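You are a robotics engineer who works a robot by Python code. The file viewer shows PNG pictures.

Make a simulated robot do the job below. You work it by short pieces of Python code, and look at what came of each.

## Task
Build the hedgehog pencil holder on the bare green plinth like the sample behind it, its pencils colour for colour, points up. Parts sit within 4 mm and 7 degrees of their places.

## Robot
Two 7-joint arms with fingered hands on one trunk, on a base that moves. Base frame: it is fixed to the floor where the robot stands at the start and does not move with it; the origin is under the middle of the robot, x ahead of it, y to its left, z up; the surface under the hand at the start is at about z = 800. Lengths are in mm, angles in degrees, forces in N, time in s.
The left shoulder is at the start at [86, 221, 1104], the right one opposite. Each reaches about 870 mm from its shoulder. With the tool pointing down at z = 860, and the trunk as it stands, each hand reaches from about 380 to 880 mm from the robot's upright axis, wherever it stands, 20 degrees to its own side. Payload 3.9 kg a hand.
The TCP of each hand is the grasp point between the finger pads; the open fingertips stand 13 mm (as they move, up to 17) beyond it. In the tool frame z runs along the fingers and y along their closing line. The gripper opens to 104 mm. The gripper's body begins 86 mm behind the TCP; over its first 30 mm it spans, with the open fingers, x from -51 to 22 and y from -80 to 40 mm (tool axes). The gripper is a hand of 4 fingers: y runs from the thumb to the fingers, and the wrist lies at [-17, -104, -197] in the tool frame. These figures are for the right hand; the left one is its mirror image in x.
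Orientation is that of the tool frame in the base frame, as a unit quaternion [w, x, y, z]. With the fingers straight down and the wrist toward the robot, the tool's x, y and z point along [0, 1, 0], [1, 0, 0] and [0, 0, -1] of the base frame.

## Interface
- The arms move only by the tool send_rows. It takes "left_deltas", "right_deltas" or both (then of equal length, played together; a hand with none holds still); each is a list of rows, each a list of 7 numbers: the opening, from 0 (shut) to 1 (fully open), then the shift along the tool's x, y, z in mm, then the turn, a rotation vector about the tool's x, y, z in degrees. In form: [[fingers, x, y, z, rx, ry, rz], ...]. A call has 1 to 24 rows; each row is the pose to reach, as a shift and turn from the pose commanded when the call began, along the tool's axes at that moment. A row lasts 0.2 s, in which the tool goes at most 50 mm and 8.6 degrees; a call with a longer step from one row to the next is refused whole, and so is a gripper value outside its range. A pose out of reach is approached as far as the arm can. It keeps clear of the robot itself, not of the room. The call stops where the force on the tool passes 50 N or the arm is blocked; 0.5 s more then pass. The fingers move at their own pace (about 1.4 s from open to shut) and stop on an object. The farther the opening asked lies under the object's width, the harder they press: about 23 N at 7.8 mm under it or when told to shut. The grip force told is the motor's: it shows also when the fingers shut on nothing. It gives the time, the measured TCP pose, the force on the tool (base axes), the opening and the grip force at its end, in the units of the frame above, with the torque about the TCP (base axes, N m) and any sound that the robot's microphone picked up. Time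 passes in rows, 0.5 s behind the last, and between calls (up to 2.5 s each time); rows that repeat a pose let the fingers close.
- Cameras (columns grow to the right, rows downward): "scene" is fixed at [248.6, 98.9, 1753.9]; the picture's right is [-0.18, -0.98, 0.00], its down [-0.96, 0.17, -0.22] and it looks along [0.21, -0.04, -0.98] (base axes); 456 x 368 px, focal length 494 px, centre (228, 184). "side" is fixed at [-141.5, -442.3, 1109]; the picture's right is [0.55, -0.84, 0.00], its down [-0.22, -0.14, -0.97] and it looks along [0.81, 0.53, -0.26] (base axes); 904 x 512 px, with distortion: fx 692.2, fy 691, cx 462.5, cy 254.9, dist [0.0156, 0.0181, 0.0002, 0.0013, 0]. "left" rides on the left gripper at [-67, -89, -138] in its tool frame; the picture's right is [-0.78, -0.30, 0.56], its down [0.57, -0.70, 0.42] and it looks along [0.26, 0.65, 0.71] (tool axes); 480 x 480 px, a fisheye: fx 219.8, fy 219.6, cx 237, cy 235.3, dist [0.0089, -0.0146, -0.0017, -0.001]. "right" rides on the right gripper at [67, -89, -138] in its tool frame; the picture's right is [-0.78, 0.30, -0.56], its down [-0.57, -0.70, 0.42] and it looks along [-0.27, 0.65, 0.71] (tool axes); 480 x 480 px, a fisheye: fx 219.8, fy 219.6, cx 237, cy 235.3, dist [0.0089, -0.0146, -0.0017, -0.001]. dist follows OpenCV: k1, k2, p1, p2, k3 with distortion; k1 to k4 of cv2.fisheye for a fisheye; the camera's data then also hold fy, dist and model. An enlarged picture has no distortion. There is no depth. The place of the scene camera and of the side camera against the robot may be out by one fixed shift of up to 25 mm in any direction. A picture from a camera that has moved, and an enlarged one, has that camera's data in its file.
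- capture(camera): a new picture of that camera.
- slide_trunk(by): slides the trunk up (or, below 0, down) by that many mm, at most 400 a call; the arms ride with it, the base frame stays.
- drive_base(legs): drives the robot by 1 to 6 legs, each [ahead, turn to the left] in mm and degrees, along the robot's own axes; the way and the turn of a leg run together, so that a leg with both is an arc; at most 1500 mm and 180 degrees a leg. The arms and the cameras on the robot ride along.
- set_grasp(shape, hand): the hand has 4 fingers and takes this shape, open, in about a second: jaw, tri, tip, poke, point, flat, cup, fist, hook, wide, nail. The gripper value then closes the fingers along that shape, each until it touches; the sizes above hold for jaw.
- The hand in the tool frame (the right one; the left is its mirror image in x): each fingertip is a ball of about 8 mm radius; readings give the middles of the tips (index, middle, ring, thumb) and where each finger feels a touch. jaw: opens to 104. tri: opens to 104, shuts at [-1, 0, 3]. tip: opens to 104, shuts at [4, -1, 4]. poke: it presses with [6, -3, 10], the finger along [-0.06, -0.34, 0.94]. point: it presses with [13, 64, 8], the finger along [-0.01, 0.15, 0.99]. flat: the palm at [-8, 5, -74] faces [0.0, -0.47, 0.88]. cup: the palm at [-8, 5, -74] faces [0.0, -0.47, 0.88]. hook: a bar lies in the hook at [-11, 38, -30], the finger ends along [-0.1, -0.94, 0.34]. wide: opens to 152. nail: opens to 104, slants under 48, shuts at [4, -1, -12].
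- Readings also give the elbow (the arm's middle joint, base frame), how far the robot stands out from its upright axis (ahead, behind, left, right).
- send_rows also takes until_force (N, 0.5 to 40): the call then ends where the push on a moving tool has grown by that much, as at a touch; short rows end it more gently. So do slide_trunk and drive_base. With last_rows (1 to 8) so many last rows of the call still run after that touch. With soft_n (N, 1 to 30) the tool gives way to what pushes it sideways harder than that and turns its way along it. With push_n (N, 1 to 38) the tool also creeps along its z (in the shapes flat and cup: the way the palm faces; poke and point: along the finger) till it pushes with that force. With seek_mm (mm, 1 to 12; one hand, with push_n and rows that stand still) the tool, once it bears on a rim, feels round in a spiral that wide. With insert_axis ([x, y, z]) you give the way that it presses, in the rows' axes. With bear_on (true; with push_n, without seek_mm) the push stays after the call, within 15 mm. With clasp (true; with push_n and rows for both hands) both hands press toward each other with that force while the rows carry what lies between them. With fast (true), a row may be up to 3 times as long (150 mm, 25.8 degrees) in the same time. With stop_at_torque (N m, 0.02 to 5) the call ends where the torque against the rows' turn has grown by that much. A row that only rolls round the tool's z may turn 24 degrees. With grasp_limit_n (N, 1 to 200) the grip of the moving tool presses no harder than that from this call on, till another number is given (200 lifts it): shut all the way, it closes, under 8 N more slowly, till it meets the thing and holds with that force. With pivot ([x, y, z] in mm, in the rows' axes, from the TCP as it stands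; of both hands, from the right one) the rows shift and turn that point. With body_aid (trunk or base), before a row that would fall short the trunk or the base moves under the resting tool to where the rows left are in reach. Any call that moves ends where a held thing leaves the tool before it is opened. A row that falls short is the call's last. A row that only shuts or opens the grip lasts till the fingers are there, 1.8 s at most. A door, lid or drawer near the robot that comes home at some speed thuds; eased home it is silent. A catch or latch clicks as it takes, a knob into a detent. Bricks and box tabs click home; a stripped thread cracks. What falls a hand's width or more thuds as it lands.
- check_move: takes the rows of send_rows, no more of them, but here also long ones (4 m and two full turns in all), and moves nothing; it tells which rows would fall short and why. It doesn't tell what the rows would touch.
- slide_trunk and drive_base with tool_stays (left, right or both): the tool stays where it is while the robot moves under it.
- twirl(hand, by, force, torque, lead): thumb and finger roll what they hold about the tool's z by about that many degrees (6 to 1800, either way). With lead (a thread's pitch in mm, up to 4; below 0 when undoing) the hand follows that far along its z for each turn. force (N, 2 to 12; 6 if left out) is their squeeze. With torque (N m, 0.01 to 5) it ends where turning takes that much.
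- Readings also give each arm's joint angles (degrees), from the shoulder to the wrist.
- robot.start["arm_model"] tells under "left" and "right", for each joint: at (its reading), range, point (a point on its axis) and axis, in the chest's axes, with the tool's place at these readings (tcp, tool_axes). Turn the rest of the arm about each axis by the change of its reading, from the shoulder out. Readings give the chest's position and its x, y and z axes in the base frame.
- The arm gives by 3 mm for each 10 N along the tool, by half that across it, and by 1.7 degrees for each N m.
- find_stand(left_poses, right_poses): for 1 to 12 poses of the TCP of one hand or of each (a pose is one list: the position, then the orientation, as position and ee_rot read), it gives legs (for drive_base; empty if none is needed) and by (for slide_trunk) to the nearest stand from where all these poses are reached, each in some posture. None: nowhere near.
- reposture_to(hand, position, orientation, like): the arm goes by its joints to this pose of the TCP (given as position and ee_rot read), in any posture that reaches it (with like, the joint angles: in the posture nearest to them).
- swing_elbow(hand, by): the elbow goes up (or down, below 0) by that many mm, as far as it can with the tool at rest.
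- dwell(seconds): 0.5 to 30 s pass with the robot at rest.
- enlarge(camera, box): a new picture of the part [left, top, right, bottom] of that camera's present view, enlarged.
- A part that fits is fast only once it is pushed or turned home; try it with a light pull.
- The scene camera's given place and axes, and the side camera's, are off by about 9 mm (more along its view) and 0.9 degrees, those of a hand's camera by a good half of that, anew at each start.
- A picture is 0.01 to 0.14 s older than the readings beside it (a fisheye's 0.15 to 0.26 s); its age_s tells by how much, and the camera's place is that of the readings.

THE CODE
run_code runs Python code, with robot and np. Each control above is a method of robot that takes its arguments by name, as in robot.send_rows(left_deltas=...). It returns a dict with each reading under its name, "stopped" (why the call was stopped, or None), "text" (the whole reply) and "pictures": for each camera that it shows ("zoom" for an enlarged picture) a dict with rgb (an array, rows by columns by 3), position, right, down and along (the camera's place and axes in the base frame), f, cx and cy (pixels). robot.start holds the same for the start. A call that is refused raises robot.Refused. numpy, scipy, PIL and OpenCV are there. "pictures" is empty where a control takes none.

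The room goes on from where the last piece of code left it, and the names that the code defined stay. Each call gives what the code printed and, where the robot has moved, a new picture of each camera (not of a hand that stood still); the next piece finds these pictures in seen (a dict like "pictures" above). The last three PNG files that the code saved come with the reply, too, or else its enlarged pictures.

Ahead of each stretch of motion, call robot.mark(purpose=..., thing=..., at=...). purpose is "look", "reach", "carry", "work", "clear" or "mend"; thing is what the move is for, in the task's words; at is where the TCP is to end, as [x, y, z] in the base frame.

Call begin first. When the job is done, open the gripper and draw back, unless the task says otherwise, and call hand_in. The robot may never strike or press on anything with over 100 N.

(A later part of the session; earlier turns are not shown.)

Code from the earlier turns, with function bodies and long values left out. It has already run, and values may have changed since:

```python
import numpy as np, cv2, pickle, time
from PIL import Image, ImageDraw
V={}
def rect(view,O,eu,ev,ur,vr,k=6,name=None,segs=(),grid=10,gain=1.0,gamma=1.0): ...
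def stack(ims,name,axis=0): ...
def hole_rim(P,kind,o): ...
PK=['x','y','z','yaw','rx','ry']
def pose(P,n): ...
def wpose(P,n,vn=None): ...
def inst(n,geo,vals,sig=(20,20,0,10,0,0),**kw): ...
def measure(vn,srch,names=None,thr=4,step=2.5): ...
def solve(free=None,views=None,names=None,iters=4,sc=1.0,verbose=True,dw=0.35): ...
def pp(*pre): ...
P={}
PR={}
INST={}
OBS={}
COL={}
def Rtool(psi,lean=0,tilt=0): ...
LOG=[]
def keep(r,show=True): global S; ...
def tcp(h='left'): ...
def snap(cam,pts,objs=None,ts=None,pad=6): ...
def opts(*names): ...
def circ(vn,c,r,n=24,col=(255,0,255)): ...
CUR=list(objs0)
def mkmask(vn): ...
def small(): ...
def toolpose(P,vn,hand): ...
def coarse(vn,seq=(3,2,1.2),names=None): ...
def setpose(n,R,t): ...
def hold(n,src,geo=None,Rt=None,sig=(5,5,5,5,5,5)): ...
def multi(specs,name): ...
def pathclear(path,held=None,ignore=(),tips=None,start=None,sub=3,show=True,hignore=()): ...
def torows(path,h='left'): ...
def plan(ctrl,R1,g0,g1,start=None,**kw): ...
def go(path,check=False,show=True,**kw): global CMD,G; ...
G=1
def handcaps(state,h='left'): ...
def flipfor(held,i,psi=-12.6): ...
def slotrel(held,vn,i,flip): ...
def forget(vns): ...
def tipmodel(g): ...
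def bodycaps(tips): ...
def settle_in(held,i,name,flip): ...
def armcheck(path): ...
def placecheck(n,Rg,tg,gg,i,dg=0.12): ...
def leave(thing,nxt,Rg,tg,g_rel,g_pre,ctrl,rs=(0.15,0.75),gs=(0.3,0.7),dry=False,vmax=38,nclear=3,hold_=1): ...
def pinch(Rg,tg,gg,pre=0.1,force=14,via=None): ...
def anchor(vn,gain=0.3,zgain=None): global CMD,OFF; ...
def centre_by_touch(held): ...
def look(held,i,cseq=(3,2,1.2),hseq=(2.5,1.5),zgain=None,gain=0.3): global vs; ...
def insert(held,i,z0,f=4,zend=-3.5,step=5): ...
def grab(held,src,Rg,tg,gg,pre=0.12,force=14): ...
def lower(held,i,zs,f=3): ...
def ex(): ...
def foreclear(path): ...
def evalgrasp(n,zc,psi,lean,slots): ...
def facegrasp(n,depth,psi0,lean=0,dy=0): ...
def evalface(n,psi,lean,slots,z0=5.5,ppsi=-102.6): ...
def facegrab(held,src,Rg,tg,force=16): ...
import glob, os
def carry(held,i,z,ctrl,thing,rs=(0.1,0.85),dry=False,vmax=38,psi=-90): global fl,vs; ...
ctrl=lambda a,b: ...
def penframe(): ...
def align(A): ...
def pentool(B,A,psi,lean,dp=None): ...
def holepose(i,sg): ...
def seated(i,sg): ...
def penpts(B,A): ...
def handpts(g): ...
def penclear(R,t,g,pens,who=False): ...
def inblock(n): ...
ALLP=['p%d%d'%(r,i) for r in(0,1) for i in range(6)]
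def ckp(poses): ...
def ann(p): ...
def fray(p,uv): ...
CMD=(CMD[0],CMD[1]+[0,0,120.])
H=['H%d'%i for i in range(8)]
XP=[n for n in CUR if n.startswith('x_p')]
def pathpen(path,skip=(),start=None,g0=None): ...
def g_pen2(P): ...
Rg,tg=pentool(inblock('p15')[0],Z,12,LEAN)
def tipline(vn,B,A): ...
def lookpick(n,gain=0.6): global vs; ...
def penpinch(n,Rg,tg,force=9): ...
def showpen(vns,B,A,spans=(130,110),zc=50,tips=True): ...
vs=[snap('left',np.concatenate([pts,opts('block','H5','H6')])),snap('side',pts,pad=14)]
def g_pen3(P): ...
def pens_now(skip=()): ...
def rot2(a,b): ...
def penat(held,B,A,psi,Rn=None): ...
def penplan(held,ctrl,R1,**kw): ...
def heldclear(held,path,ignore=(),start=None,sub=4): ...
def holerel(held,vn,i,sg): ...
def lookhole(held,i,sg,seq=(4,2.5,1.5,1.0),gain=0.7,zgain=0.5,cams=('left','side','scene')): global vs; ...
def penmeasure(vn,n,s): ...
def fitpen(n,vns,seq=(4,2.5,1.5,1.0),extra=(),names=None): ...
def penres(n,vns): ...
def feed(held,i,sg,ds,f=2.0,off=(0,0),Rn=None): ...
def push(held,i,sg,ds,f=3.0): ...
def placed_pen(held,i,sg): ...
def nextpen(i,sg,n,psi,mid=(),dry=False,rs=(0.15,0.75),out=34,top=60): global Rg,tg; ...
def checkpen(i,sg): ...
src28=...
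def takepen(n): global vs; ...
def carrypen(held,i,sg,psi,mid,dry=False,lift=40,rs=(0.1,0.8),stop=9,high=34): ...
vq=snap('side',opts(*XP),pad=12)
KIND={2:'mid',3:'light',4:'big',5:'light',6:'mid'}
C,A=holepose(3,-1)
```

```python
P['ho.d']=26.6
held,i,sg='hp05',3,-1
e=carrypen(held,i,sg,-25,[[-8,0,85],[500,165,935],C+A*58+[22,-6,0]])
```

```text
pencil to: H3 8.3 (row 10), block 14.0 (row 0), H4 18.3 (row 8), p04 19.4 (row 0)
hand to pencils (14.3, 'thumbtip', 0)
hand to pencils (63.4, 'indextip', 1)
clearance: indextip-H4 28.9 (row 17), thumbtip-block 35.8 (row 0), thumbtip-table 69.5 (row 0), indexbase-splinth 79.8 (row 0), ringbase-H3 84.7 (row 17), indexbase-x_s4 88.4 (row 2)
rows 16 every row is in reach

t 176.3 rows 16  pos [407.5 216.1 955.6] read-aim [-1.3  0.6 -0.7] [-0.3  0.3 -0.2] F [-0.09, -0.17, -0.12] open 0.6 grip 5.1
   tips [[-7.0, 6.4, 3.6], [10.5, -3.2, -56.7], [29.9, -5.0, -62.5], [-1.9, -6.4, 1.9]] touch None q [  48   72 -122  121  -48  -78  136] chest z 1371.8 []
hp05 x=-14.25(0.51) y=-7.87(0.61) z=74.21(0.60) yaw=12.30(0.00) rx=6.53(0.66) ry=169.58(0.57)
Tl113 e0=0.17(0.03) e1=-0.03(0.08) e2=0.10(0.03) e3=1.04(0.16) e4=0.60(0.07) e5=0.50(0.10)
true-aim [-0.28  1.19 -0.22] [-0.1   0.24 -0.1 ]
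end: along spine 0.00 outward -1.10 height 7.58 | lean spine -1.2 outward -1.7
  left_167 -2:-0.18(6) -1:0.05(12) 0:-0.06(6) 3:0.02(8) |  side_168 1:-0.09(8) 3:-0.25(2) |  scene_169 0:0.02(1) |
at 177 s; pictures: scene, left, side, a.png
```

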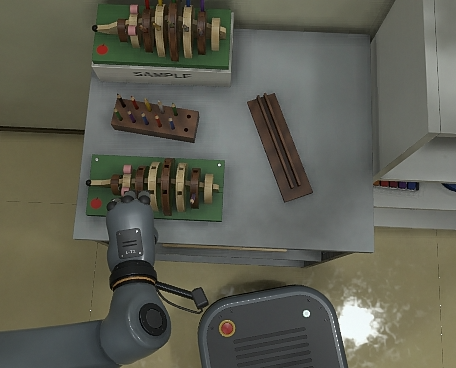

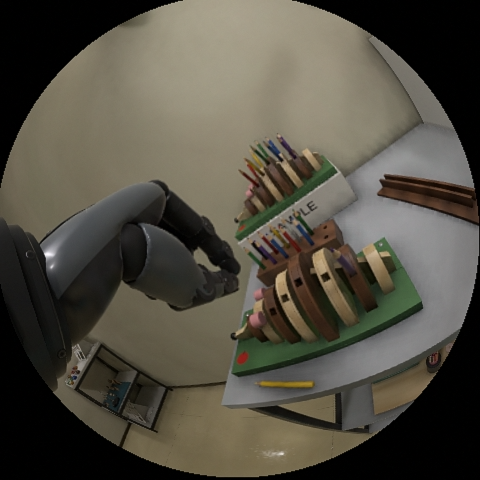

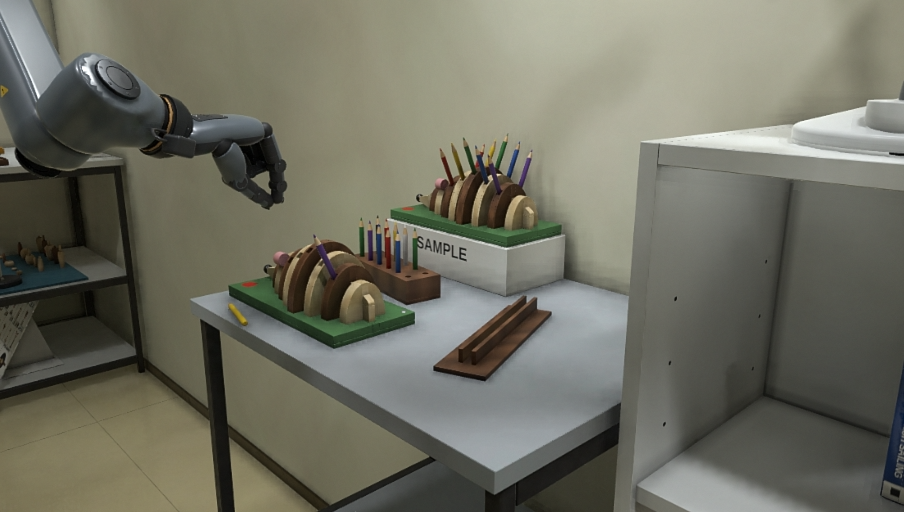

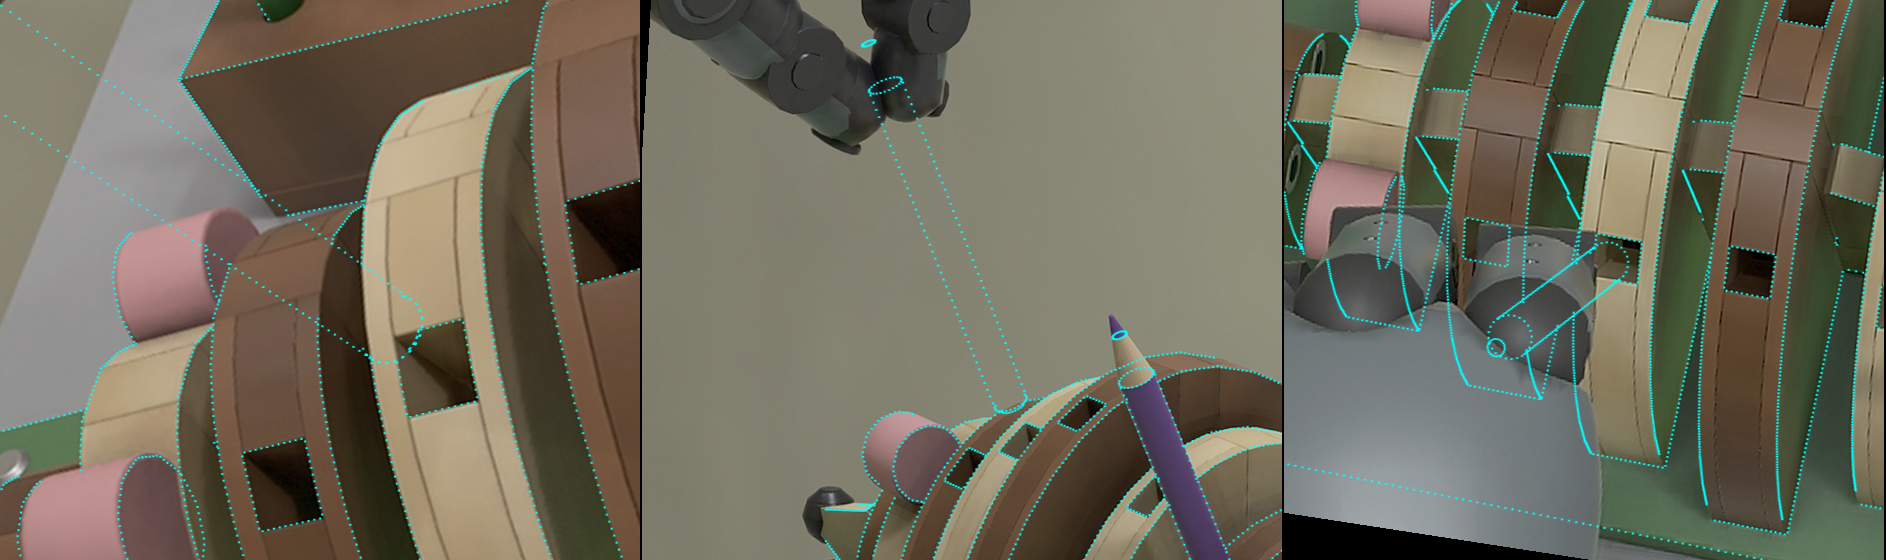

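```python
print(S['text'])
CUR.remove('hp05')
a=robot.enlarge(camera='side',box=[170,260,330,350]); print(a.get('t'),a['pictures']['zoom'].get('age_s')); a=a['pictures']['zoom']['rgb']
b=robot.enlarge(camera='left',box=[220,330,360,430])['pictures']['zoom']['rgb']
stack([a,b],'s2',1)
```

```text
t: 176.3
left_position: [407.5, 216.1, 955.6]
left_ee_rot: [0.168, 0.689, 0.675, 0.203]
left_wrist_force: [-0.1, 0.0, 0.0]
left_mean force: [-0.09, -0.17, -0.12]
left_wrist_torque: [-0.01, -0.02, -0.02]
left_opening: 0.6
left_gripper_force: 5.1
left_shape: tip
left_fingertips: [[-7.0, 6.4, 3.6], [10.5, -3.2, -56.7], [29.9, -5.0, -62.5], [-1.9, -6.4, 1.9]]
left_joint angles: [48.1, 72.4, -121.6, 121.1, -47.7, -77.6, 135.5]
left_elbow: [212.6, 474.6, 1313.8]
right_position: [574.5, -180.7, 1314.4]
right_ee_rot: [-0.002, 0.707, 0.707, 0.002]
right_wrist_force: [0.3, -0.7, 0.7]
right_mean force: [-0.3, -0.11, -0.03]
right_wrist_torque: [-0.05, 0.0, 0.04]
right_opening: 103.5
right_gripper_force: 0.1
right_shape: jaw
right_fingertips: [[11.9, 58.4, 3.4], [-10.8, 59.9, 3.2], [-35.1, 59.9, 0.1], [0.4, -59.6, 0.6]]
right_joint angles: [88.6, 83.4, -71.6, 124.8, 74.6, -72.3, 66.5]
right_elbow: [232.0, -458.2, 1470.4]
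left joints allow a turn about the tool's z of: [110.0, -160.0]
trunk travel left (down, up): [-822.0, 118.0]
robot x, y, heading: [0.9, 2.2, 0.0]
stands out: [652.0, 235.0, 554.0, 528.0]
chest position: [0.7, 0.0, 1371.8]
chest axes: [[1.0, 0.0, 0.0], [0.0, 1.0, 0.0], [0.0, 0.0, 1.0]]
None 0.036
at 177 s; pictures: s2.png
```

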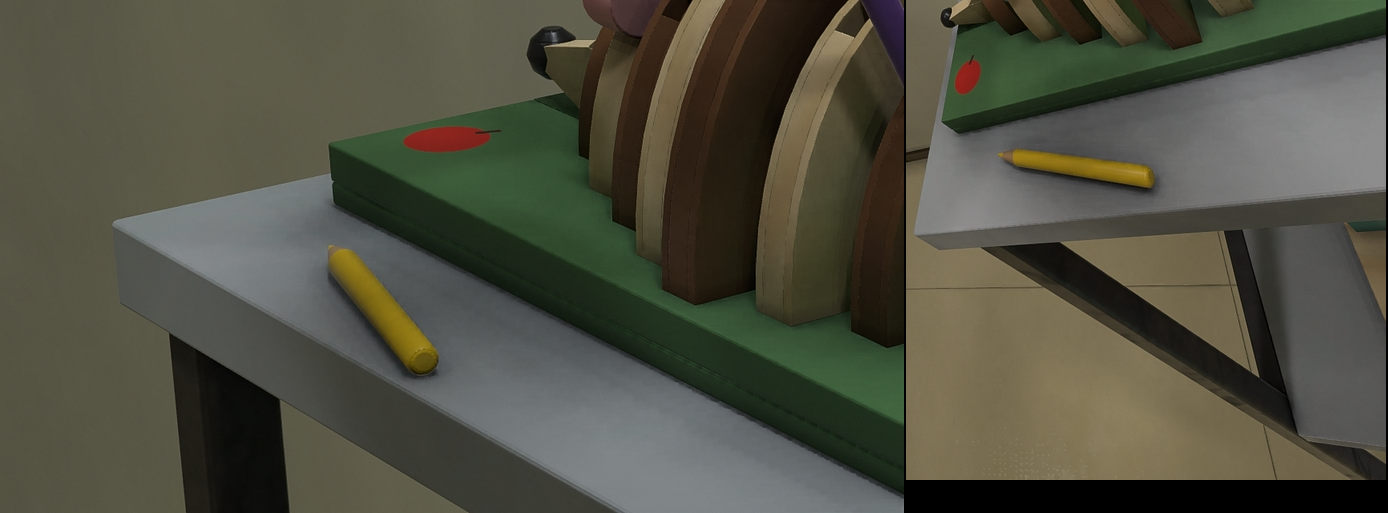

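```python
forget(vs); box=np.array([[x,y,805] for x in np.arange(350,425,8) for y in np.arange(190,340,8)])
vs=[snap('left',np.concatenate([box,opts('plinth',*H)])),snap('side',np.concatenate([box,opts('plinth',*H)]),pad=6),snap('scene',opts('plinth',*H),pad=6)]
for vn in vs: mkmask(vn)
coarse(vs[0],(3,2,1.2),['plinth']+H); k0=V[vs[0]].key['left']; pp(k0)
ims=[rect(V[vn],[0,0,805],[0,-1,0],[1,0,0],(-340,-180),(345,435),k=6,grid=10,gamma=0.7) for vn in vs[:2]]; stack(ims,'s2',1)
```

```text
Tl113 e0=0.17(0.03) e1=-0.03(0.08) e2=0.09(0.03) e3=1.01(0.17) e4=0.60(0.07) e5=0.56(0.09)
at 177 s; pictures: s2.png
```

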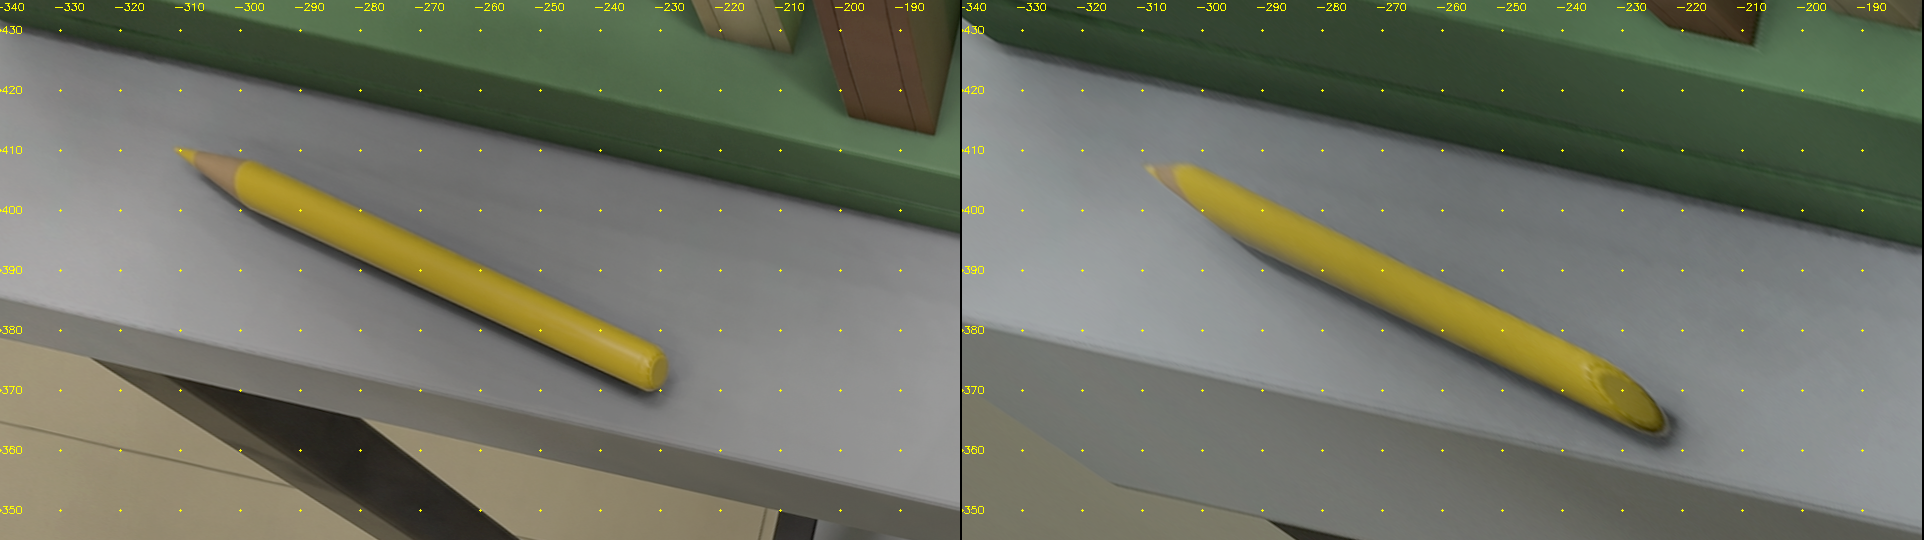

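```python
robot.mark(purpose='mend',thing='yellow pencil',at=[396.,288.,820.])
r=robot.set_grasp(shape='nail',hand='left'); keep(r,False); G=1.0; print(S['t'],S['left_position'],S['left_fingertips'],S['left_opening'],[l for l in r['text'].split('\n') if any(w in l for w in('sound','heard','thud'))])
forget(vs)
vs=[snap('left',np.concatenate([box,opts('plinth',*H)])),snap('side',np.concatenate([box,opts('plinth',*H)]),pad=6),snap('scene',opts('plinth',*H),pad=6)]
for vn in vs: mkmask(vn)
coarse(vs[0],(3,2,1.2),['plinth']+H); k0=V[vs[0]].key['left']; pp(k0)
ims=[rect(V[vn],[0,0,805],[0,-1,0],[1,0,0],(-340,-180),(345,435),k=6,grid=10,gamma=0.7) for vn in vs[:2]]; stack(ims,'s2',1)
```

```text
177.6 [407.7, 216.2, 955.6] [[-11.2, 53.2, 4.8], [11.2, -3.4, -46.0], [30.3, -6.7, -56.7], [-0.4, -55.9, 1.8]] 94.0 []
Tl115 e0=0.17(0.03) e1=-0.04(0.08) e2=0.09(0.04) e3=0.76(0.17) e4=0.52(0.08) e5=0.56(0.10)
at 184 s; pictures: scene, left, side, s2.png
```

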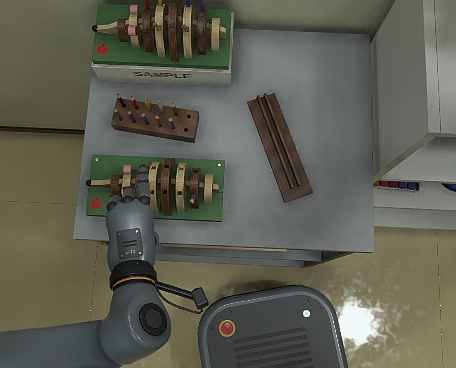

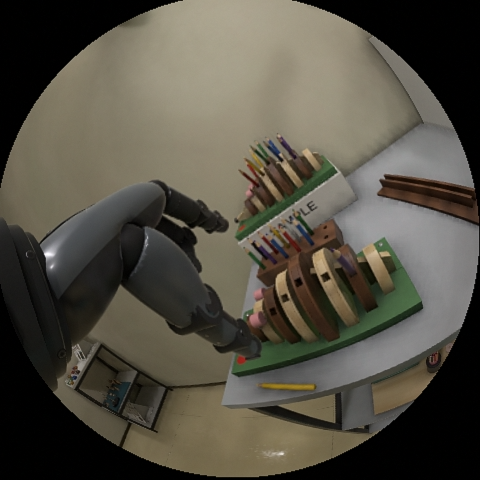

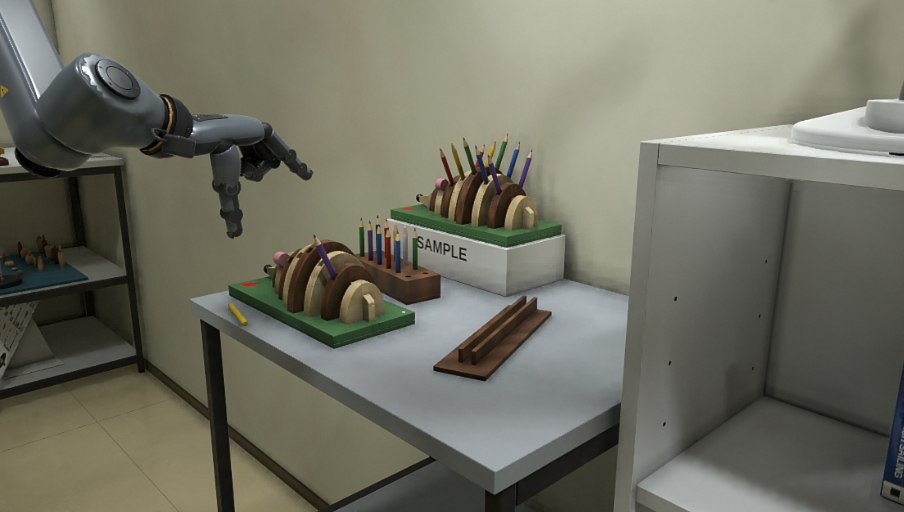

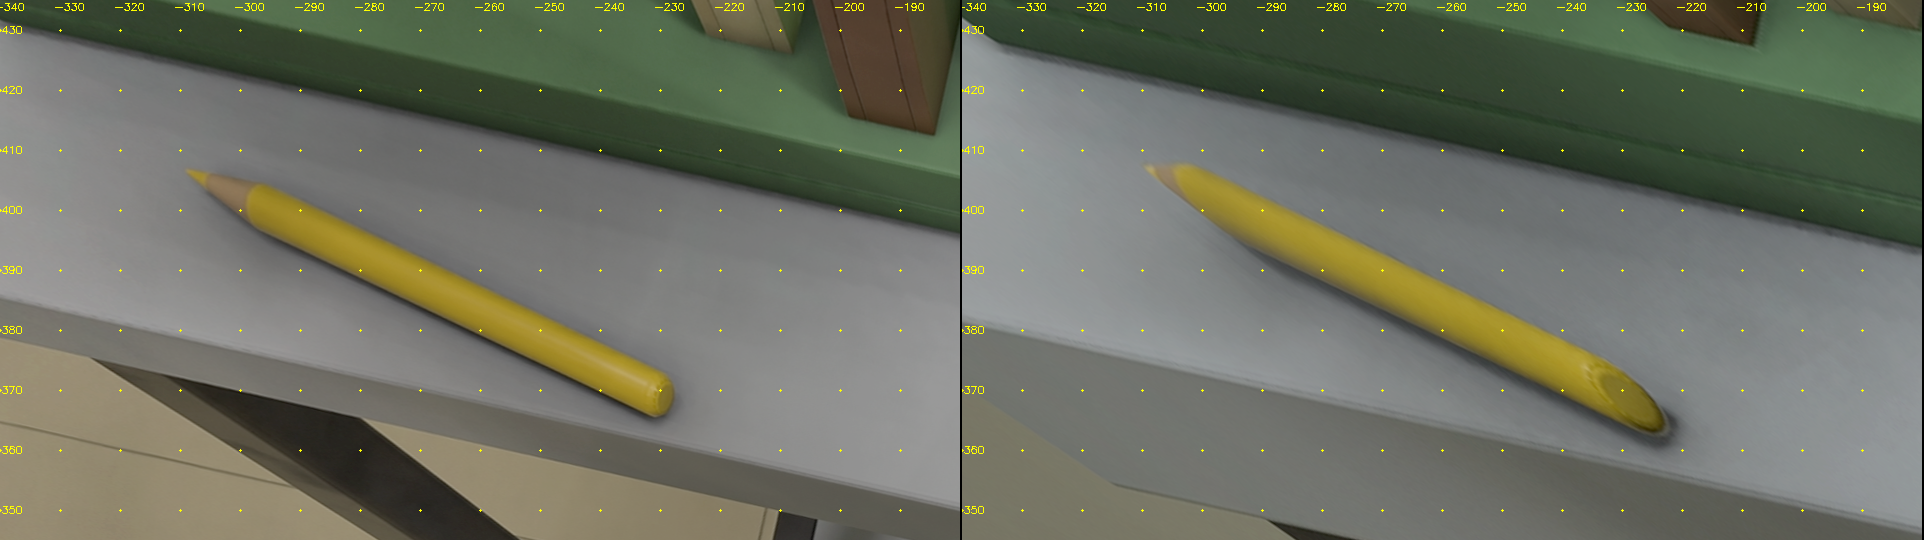

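```python
inst('LY',g_pen3,[369.2,229.3,805.0,-25.1,-90,0],sig=(3,3,0.5,3,0,0)); CUR.append('LY'); COL['LY']='yellow'
for vn in vs: V[vn].objs=list(CUR)
for s in (2,1.2,0.8):
    for vn in vs[:2]:
        measure(vn,s,['LY'],step=1.2); o=OBS[vn]['LY']; m=o[0]<2; OBS[vn]['LY']=tuple(x[m] for x in o)
    PR['LY.y']=(229.3,0.5); solve(free=lambda k:k.startswith('LY.'),views=vs[:2],names=['LY'],iters=2,sc=2)
pp('LY'); RL,tL=wpose(P,'LY'); uL=RL[:,2]; Rp,tp_=wpose(P,'plinth')
for s in (0,30,45,55,62,89): X=tL+uL*s; print(s,np.round(X,1),'to plinth face %.1f'%(-(Rp.T@(X-tp_))[1]-P['pl.W']/2))
anchor(vs[0],0.5)
Rg=Rtool(-17); tg=tL+uL*52-Rg@np.array([-4,-1,0.]); a=CMD[1]; hv=np.array([tg[0]-8,tg[1],872])
p=plan([a+[-10,45,0],hv+[0,0,50],hv],Rg,1.0,0.17,rs=(0,0.8),gs=(0,0.5),vmax=20); p+=[p[-1]]*2
print(len(p)); pathclear(p,tips=tipmodel,ignore=('LY',)); print(robot.check_move(left_deltas=torows(p+[(Rg,np.array([tg[0],tg[1],798]),0.17)]))['text'])
multi([(vs[0],tL+uL*45,130,(700,500)),(vs[1],tL+uL*45,100,(700,500))],'a')
```

```text
n 152 par 4 median |r| {'left_173': 0.015, 'side_174': 0.054}
n 152 par 4 median |r| {'left_173': 0.014, 'side_174': 0.054}
n 152 par 4 median |r| {'left_173': 0.014, 'side_174': 0.053}
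LY x=368.67(0.28) y=229.31(0.50) z=805.16(0.24) yaw=-25.39(0.12) rx=-90.00(0.00)
0 [368.7 229.3 805.2] to plinth face 39.2
30 [381.5 256.4 805.2] to plinth face 32.5
45 [388.  270.  805.2] to plinth face 29.2
55 [392.3 279.  805.2] to plinth face 26.9
62 [395.3 285.3 805.2] to plinth face 25.4
89 [406.8 309.7 805.2] to plinth face 19.4
true-aim [-0.17  0.37 -0.05] [-0.03  0.06 -0.05]
10
clearance: index-H1 32.7 (row 7), indextip-table 59.0 (row 7), thumbtip-plinth 65.1 (row 7), indextip-H3 65.8 (row 3), indextip-H4 71.4 (row 1), thumb-Q6n 97.0 (row 0)
every row is in reach
left fingertips at the last pose, as now bent (base frame): [[442.0, 252.0, 795.0], [393.0, 291.0, 845.0], [396.0, 310.0, 853.0], [336.0, 297.0, 798.0]]
at 186 s; pictures: scene, side, a.png
```

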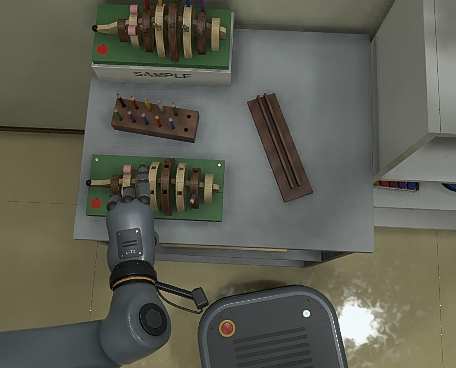

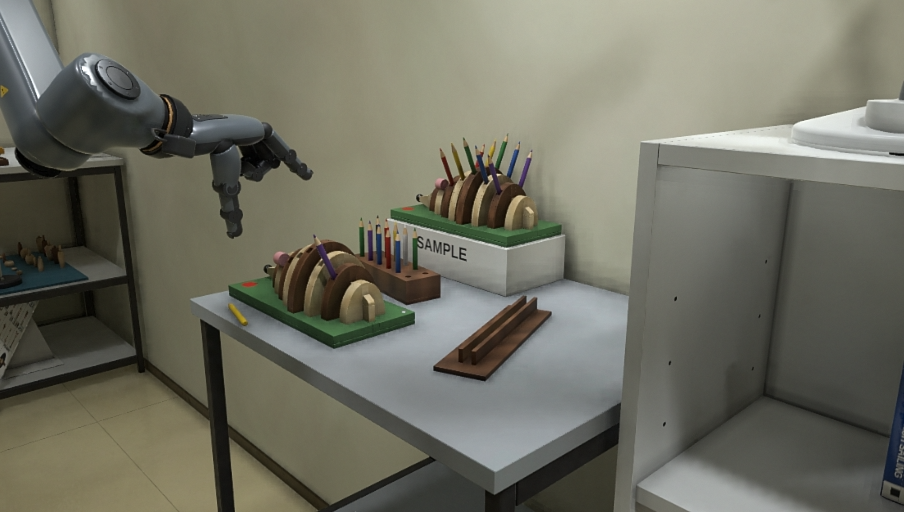

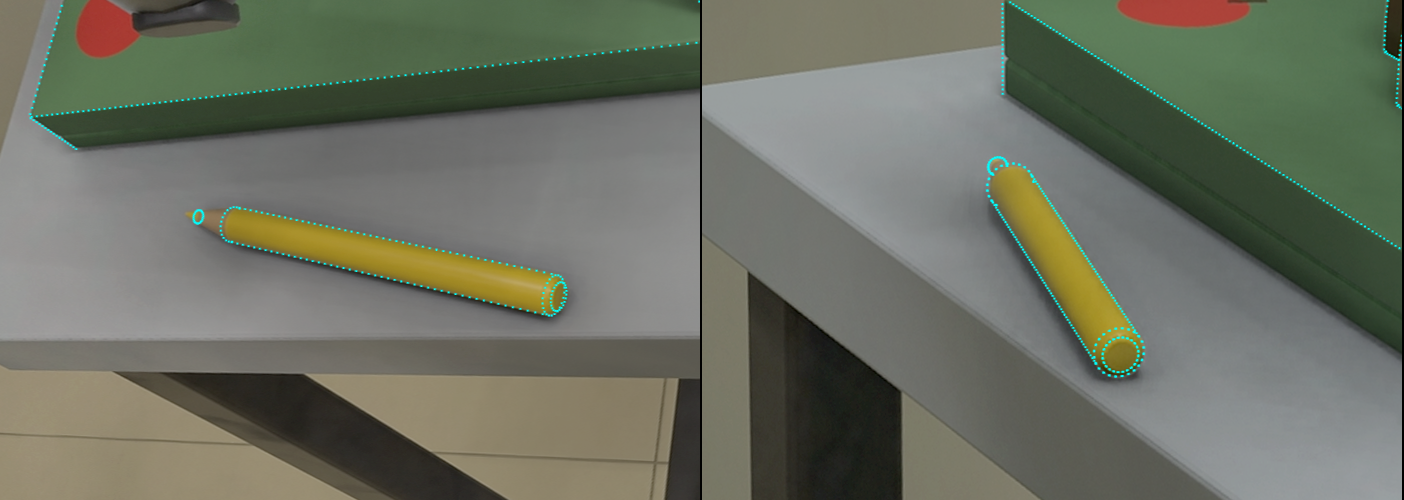

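```python
r=go(p,check=True)
forget(vs); R0,t0=tcp(); hp=np.array([t0+R0@[x,y,z] for x in(-20,20) for y in range(-60,70,15) for z in range(-90,15,15)])
vs=[snap('left',np.concatenate([box,opts('plinth',*H),hp])),snap('side',np.concatenate([box,hp]),pad=6)]
for vn in vs: mkmask(vn)
coarse(vs[0],(4,3,2,1.2),['plinth']+H); k0=V[vs[0]].key['left']; pp(k0)
R0,t0=toolpose(P,vs[0],'left'); T=np.array(S['left_fingertips']); v=V[vs[1]]
ims=[rect(v,t0+R0@[x,0,0],R0[:,1],-R0[:,2],(-60,70),(-15,95),k=7,grid=10,gamma=0.5,segs=circ(vs[1],t0+R0@T[j],7)) for x,j in((-8,0),(0,3))]; stack(ims,'s2',1)
multi([(vs[0],t0-[0,0,10],130,(800,600))],'a')
```

```text
t 190.4 rows 10  pos [385.2 279.3 873.8] read-aim [ 0.1 -0.5  1.8] [-0.2 -0.1 -0.2] F [0.09, 0.09, -0.39] open 19.6 grip 4.7
   tips [[-8.0, 14.2, -12.7], [11.0, -3.3, -47.1], [29.8, -7.1, -55.6], [-1.2, -17.7, -14.2]] touch None q [  55   82 -123  111  -43  -28  133] chest z 1366.7 []
Tl117 e0=0.08(0.05) e1=0.08(0.14) e2=0.04(0.04) e3=-0.31(0.12) e4=-0.73(0.06) e5=-1.27(0.22)
at 190 s; pictures: scene, left, side, s2.png, a.png
```

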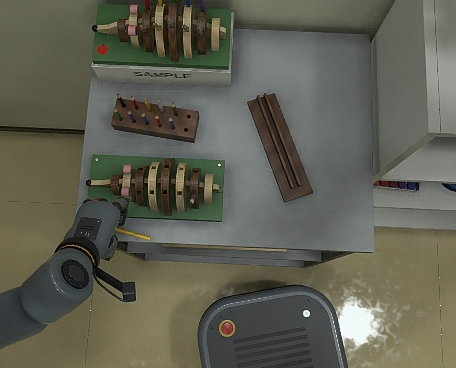

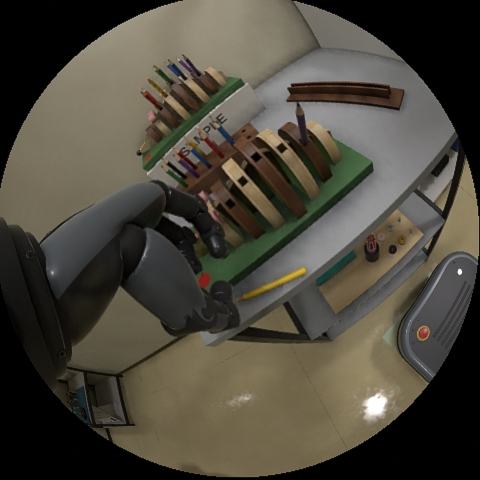

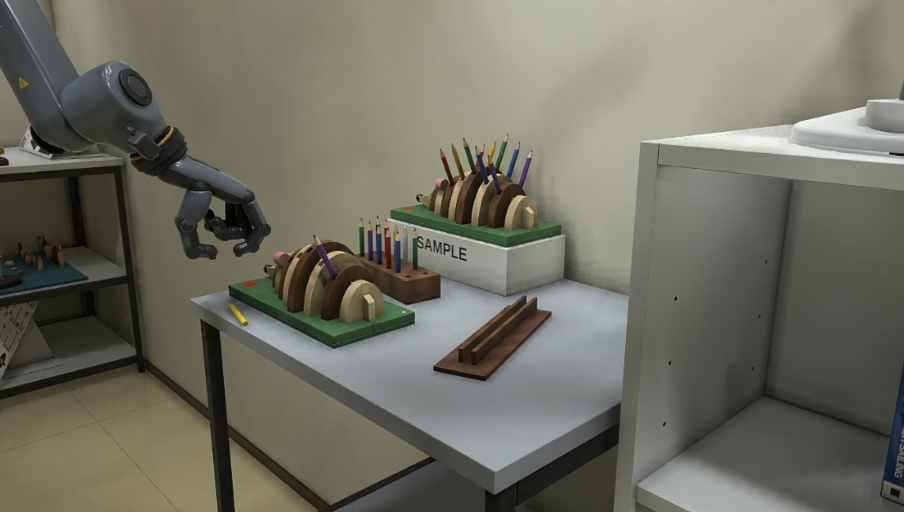

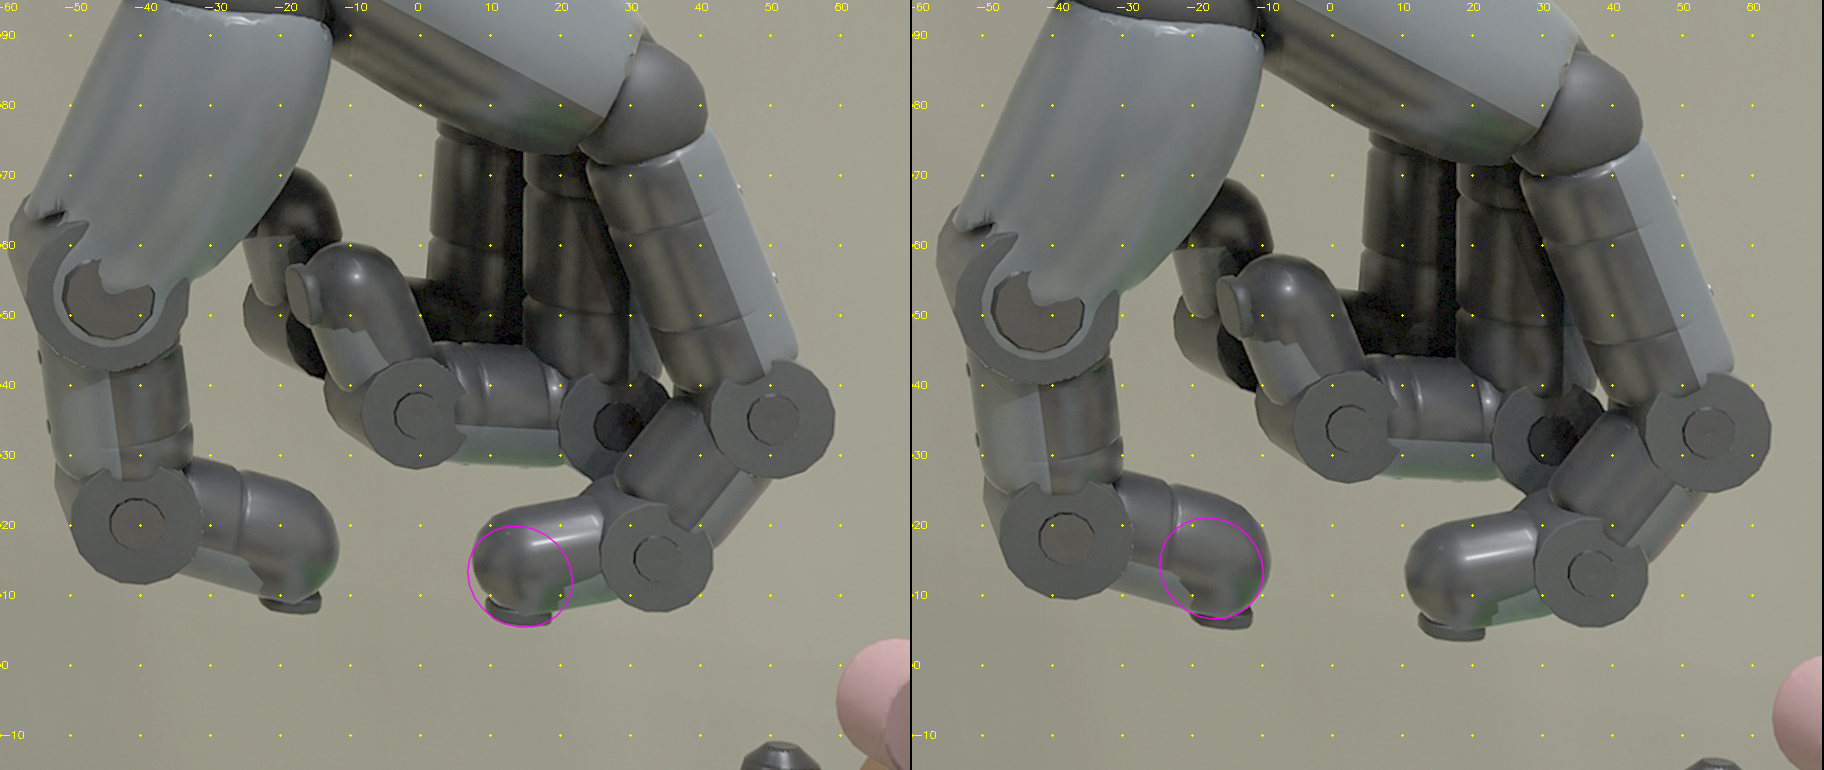

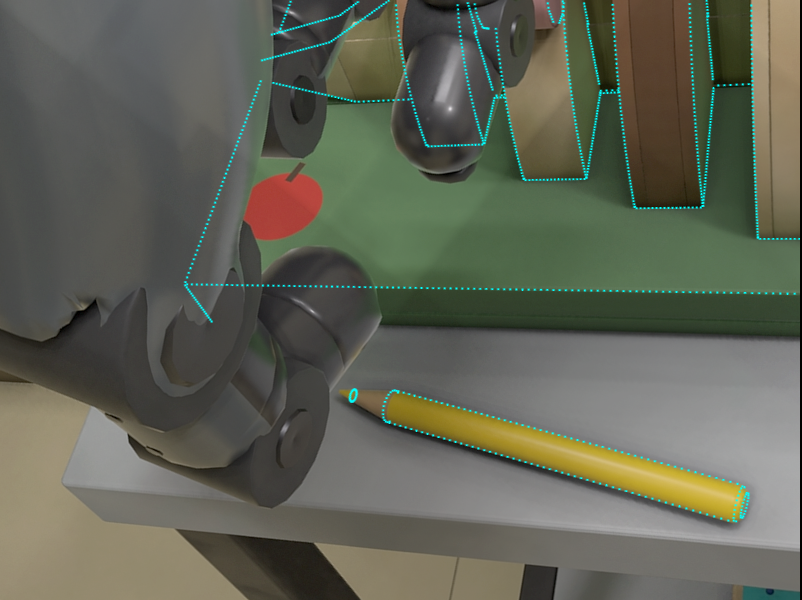

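```python
for L in LOG:
    T=L.get('left_touch')
    if T and T[0] and T[3] and L['left_shape']=='tip':
        F=np.array(L['left_fingertips']); a=np.array(T[0])-F[0]; b=np.array(T[3])-F[3]
        print(L['t'],'grip',L['left_gripper_force'],'open',L['left_opening'],'r %.1f %.1f'%(np.linalg.norm(a),np.linalg.norm(b)),'down-angle %.0f %.0f'%(np.degrees(np.arcsin(a[2]/np.linalg.norm(a))),np.degrees(np.arcsin(b[2]/np.linalg.norm(b)))),'idx',F[0].tolist(),'th',F[3].tolist(),'z',L['left_position'][2],'Fz',L['left_wrist_force'][2])
    elif 95<L['t']<110: print(L['t'],'grip',L['left_gripper_force'],'open',L['left_opening'],T,L['left_position'],L['stopped'])
print(np.round(wpose(P,'plinth')[1],1),P['pl.L'],P['pl.W'],P['pl.H'],P['ZT'])
```

```text
27.4 grip 13.7 open 62.7 r 5.5 5.9 down-angle 25 20 idx [-10.3, 37.7, 3.7] th [0.4, -39.7, 3.3] z 836.1 Fz -0.3
31.1 grip 14.3 open 62.9 r 4.3 6.8 down-angle 21 17 idx [-9.9, 36.9, 4.2] th [-0.1, -40.0, 3.4] z 909.4 Fz -0.5
32.8 grip 13.6 open 62.9 r 4.2 6.1 down-angle 20 15 idx [-9.9, 36.9, 4.2] th [-0.1, -40.0, 3.4] z 886.3 Fz 0.1
35.8 grip 14.1 open 62.6 r 4.0 6.1 down-angle 23 17 idx [-9.9, 36.9, 4.2] th [-0.3, -39.7, 3.0] z 852.4 Fz 2.1
42.3 grip 13.7 open 51.3 r 5.6 7.8 down-angle 14 16 idx [-9.1, 29.9, 4.4] th [1.2, -38.3, 3.1] z 826.5 Fz 0.0
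45.2 grip 13.8 open 48.6 r 4.1 6.0 down-angle 23 8 idx [-8.6, 29.1, 3.5] th [0.3, -36.5, 3.3] z 895.1 Fz 0.5
48.4 grip 14.4 open 49.2 r 4.4 5.4 down-angle 27 13 idx [-8.6, 29.1, 3.5] th [0.2, -36.9, 2.3] z 841.8 Fz 1.0
55.8 grip 14.0 open 29.9 r 5.1 5.7 down-angle 1 23 idx [-8.9, 22.7, 4.0] th [0.7, -21.9, 1.6] z 823.9 Fz 1.4
59.8 grip 14.4 open 29.4 r 3.6 7.0 down-angle 30 15 idx [-8.6, 20.4, 3.5] th [-0.9, -23.2, 2.9] z 884.7 Fz -0.1
61.7 grip 14.0 open 28.7 r 3.8 5.2 down-angle 17 14 idx [-8.6, 20.4, 3.5] th [1.1, -21.7, 2.9] z 862.8 Fz 0.0
64.0 grip 14.3 open 28.8 r 3.4 5.0 down-angle 21 31 idx [-8.6, 20.4, 3.5] th [0.4, -20.8, 2.3] z 840.9 Fz 1.4
71.8 grip 13.8 open 42.5 r 4.7 7.4 down-angle 31 20 idx [-9.0, 28.0, 3.7] th [2.1, -31.1, 3.3] z 830.8 Fz 1.2
74.8 grip 13.9 open 41.4 r 5.1 5.8 down-angle 27 11 idx [-9.0, 28.0, 3.7] th [0.2, -30.0, 3.4] z 894.0 Fz 0.5
77.8 grip 13.7 open 41.3 r 4.3 5.4 down-angle 26 28 idx [-9.0, 28.0, 3.7] th [0.8, -28.9, 2.9] z 848.4 Fz 1.1
86.0 grip 14.1 open 63.4 r 5.4 6.5 down-angle 3 25 idx [-9.9, 37.3, 5.4] th [1.6, -38.8, 3.5] z 838.5 Fz 1.0
89.7 grip 13.8 open 60.8 r 5.6 6.2 down-angle 1 27 idx [-9.9, 37.3, 5.4] th [0.0, -38.0, 2.5] z 908.5 Fz -0.5
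92.1 grip 14.3 open 58.8 r 4.3 7.0 down-angle 31 19 idx [-10.1, 35.4, 3.8] th [0.0, -38.0, 2.5] z 876.1 Fz 1.0
94.7 grip 13.8 open 57.5 r 4.0 5.8 down-angle 21 16 idx [-10.1, 35.4, 3.8] th [1.7, -37.0, 3.1] z 856.8 Fz 1.5
96.8 grip 0.1 open 78.5 None [463.4, 94.6, 923.6] None
99.3 grip 0.1 open 93.2 None [580.4, -166.4, 855.0] None
101.8 grip 13.5 open 78.2 r 5.3 6.1 down-angle 21 17 idx [-10.9, 45.5, 5.3] th [1.1, -45.4, 2.4] z 840.4 Fz 1.7
103.0 grip 0.1 open 63.3 None [570.8, -146.9, 894.1] stopped in row 4 (left hand): the held thing left the tool; the commanded pose is now the measured one
103.8 grip 0.2 open 66.3 None [568.5, -145.0, 894.7] None
107.0 grip 0.1 open 29.7 None [580.1, -167.4, 882.7] None
109.5 grip 16.4 open 15.0 r 5.5 5.8 down-angle -7 2 idx [-8.0, 11.5, 3.1] th [1.6, -12.3, 1.6] z 869.7 Fz 0.0
110.4 grip 16.0 open 15.0 r 6.5 6.3 down-angle -10 8 idx [-8.0, 11.5, 3.1] th [1.0, -12.2, 0.5] z 876.4 Fz 0.2
113.6 grip 15.9 open 14.9 r 6.0 5.7 down-angle 0 -9 idx [-8.0, 11.5, 3.1] th [-0.8, -12.2, 2.5] z 946.0 Fz -1.1
115.1 grip 15.6 open 14.9 r 6.1 6.2 down-angle -11 -13 idx [-8.0, 11.5, 3.1] th [-0.8, -12.2, 2.5] z 922.6 Fz -0.2
117.0 grip 16.6 open 14.9 r 5.7 4.4 down-angle -8 0 idx [-8.0, 11.5, 3.1] th [-0.8, -12.2, 2.5] z 889.7 Fz -0.6
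125.4 grip 16.2 open 12.8 r 4.2 6.5 down-angle 5 -6 idx [-7.2, 9.7, 3.0] th [0.7, -12.7, 2.4] z 865.2 Fz 0.3
129.6 grip 16.1 open 12.3 r 4.3 7.6 down-angle -7 2 idx [-8.0, 11.0, 3.7] th [0.1, -12.2, 1.5] z 942.4 Fz -0.4
131.2 grip 16.0 open 12.3 r 5.0 6.4 down-angle -8 7 idx [-8.0, 11.0, 3.7] th [0.1, -12.2, 1.5] z 923.2 Fz -0.1
133.2 grip 15.5 open 12.3 r 4.1 6.2 down-angle -22 2 idx [-8.0, 11.0, 3.7] th [0.1, -12.2, 1.5] z 887.7 Fz -0.1
140.2 grip 16.7 open 6.4 r 4.7 5.1 down-angle -14 18 idx [-7.7, 9.5, 4.4] th [3.8, -11.3, 2.1] z 878.6 Fz -0.6
143.1 grip 16.7 open 6.3 r 3.6 6.4 down-angle 2 8 idx [-7.7, 9.5, 4.4] th [0.1, -13.0, 3.0] z 969.9 Fz -0.7
145.0 grip 17.1 open 5.6 r 3.6 6.5 down-angle -10 1 idx [-7.7, 9.5, 4.4] th [0.9, -12.9, 2.7] z 936.8 Fz -0.2
147.1 grip 17.1 open 5.5 r 3.9 6.3 down-angle 0 -8 idx [-7.7, 9.5, 4.4] th [1.9, -12.6, 3.5] z 900.1 Fz -0.3
157.5 grip 8.9 open 2.9 r 5.6 7.9 down-angle 5 9 idx [-7.2, 7.3, 3.5] th [1.5, -9.3, 1.5] z 880.5 Fz -0.1
159.4 grip 8.5 open 2.5 r 6.0 5.3 down-angle 10 4 idx [-7.2, 7.3, 3.5] th [0.1, -8.7, 2.6] z 944.1 Fz 0.6
162.3 grip 9.0 open 2.2 r 5.0 5.8 down-angle 3 2 idx [-7.2, 7.3, 3.5] th [0.1, -8.7, 2.6] z 943.1 Fz 0.3
162.8 grip 8.6 open 2.2 r 4.6 5.9 down-angle 1 3 idx [-7.2, 7.3, 3.5] th [0.1, -8.7, 2.6] z 943.1 Fz 0.0
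164.6 grip 8.9 open 2.2 r 5.2 6.1 down-angle 4 4 idx [-7.2, 7.3, 3.5] th [0.1, -8.7, 2.6] z 932.3 Fz -0.3
166.3 grip 8.8 open 2.2 r 4.8 6.1 down-angle 2 3 idx [-7.2, 7.3, 3.5] th [0.1, -8.7, 2.6] z 910.2 Fz 0.8
172.6 grip 8.5 open 3.4 r 5.5 5.7 down-angle 13 15 idx [-7.2, 6.7, 3.5] th [2.1, -7.8, 1.5] z 882.0 Fz 0.0
[464.5 203.4 817. ] 260.0012568413049 119.95990807572136 16.0 801.4917083163383
at 190 s; pictures: none, as the robot has not moved
```

```python
fs=sorted(glob.glob('*_side.png'),key=os.path.getmtime); print(len(fs),fs[-25:]); print([ (f,os.path.getsize(f)) for f in sorted(glob.glob('*.png'),key=os.path.getmtime)[-5:]])
im=Image.open(fs[-1]); print(im.size,im.info)
print([(k,V[k].state['t']) for k in V])
```

```text
0 []
[('s1.png', 1097712), ('b.png', 564104), ('none.png', 69), ('s2.png', 1358163), ('a.png', 534102)]
Traceback (most recent call last):
  File "code151", line 2, in <module>
    im=Image.open(fs[-1]); print(im.size,im.info)
                  ~~^^^^
IndexError: list index out of range
at 190 s; pictures: none, as the robot has not moved
```

```python
cb=np.array([[x,y,801.5] for x in np.arange(350,480,8) for y in np.arange(220,385,8)])
v1=snap('side',cb,pad=6); v2=snap('scene',cb,pad=6); v3=snap('left',cb)
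ims=[rect(V[vn],[0,0,P['ZT']],[0,-1,0],[1,0,0],(-385,-265),(360,480),k=5,grid=10,gamma=0.7) for vn in (v1,v2,v3)]; stack(ims,'s2',1); forget([v1,v2,v3]); pp('ear')
```

```text
ear y=21.29(0.14) z=47.17(0.14) r=8.64(0.10)
at 190 s; pictures: s2.png
```

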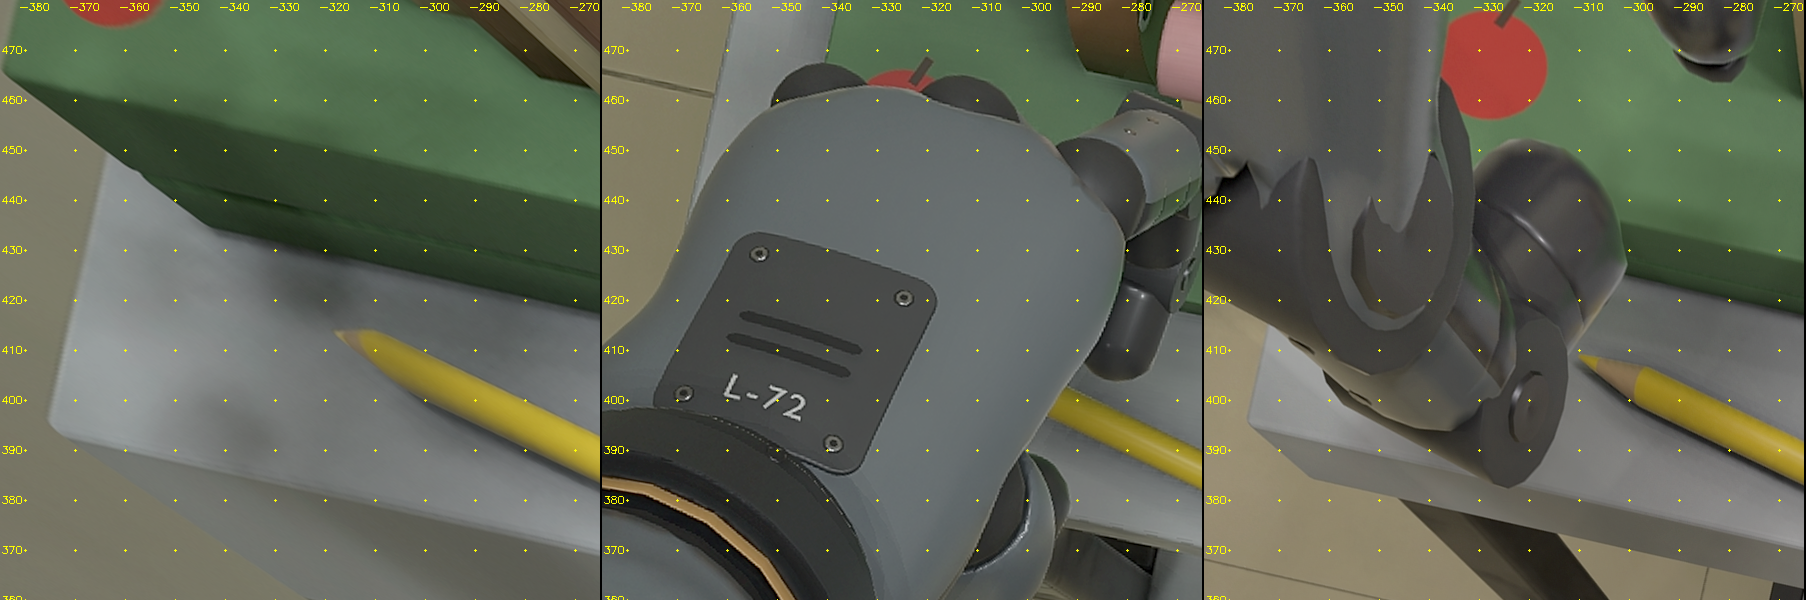

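```python
anchor(vs[0],0.5)
def flatpinch(X,psi,ztip):
    m,F=penframe(); R=Rtool(psi)@F.T; return R,np.array([X[0],X[1],ztip])-R@m
Rg,tg=flatpinch(tL+uL*45,-25.4,P['ZT']+9.0); print(np.round(tg,1),np.round(Rg[:,2],3))
robot.mark(purpose='mend',thing='yellow pencil',at=[float(x) for x in tg])
b=np.array([362.,276,868]); p=plan([b],Rg,G,0.6,vmax=14)
pathclear(p+[(Rg,b,1.0)],tips=tipmodel,ignore=('LY',))
p2=plan([b+[6,0,-2],tg+[-2,0,38],tg+[0,0,14]],Rg,0.13,0.13,start=(Rg,b),vmax=14); p2=[(Rg,b+[1,0,0],0.7),(Rg,b+[2,0,0],0.4)]+p2+[p2[-1]]*2
pathclear(p2+[(Rg,tg,0.13)],tips=tipmodel,ignore=('LY',),start=(Rg,b),g0=1.0); print(len(p),len(p2))
for R,t,g in p2: print(np.round(t),g)
```

```text
true-aim [-0.2  -1.24  0.53] [-0.11 -0.05 -0.11]
[388.9 273.7 814. ] [ 0.05 -0.02 -1.  ]
clearance: indextip-H1 18.8 (row 4), thumbtip-table 53.8 (row 3), thumbtip-plinth 67.2 (row 0), thumb-H3 127.9 (row 3), palm-H4 162.7 (row 2), cam-Q6n 178.0 (row 2)
clearance: thumbtip-table 0.8 (row 10), indextip-plinth 2.3 (row 10), indexbase-H1 12.6 (row 7), index-H2 17.9 (row 10), thumb-H3 126.8 (row 1), cam-Q6n 134.1 (row 10)
4 10
[363. 276. 868.] 0.7
[364. 276. 868.] 0.4
[367. 276. 866.] 0.13
[374. 275. 859.] 0.13
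[381. 274. 850.] 0.13
[386. 274. 840.] 0.13
[388. 274. 832.] 0.13
[389. 274. 828.] 0.13
[389. 274. 828.] 0.13
[389. 274. 828.] 0.13
at 190 s; pictures: none, as the robot has not moved
```

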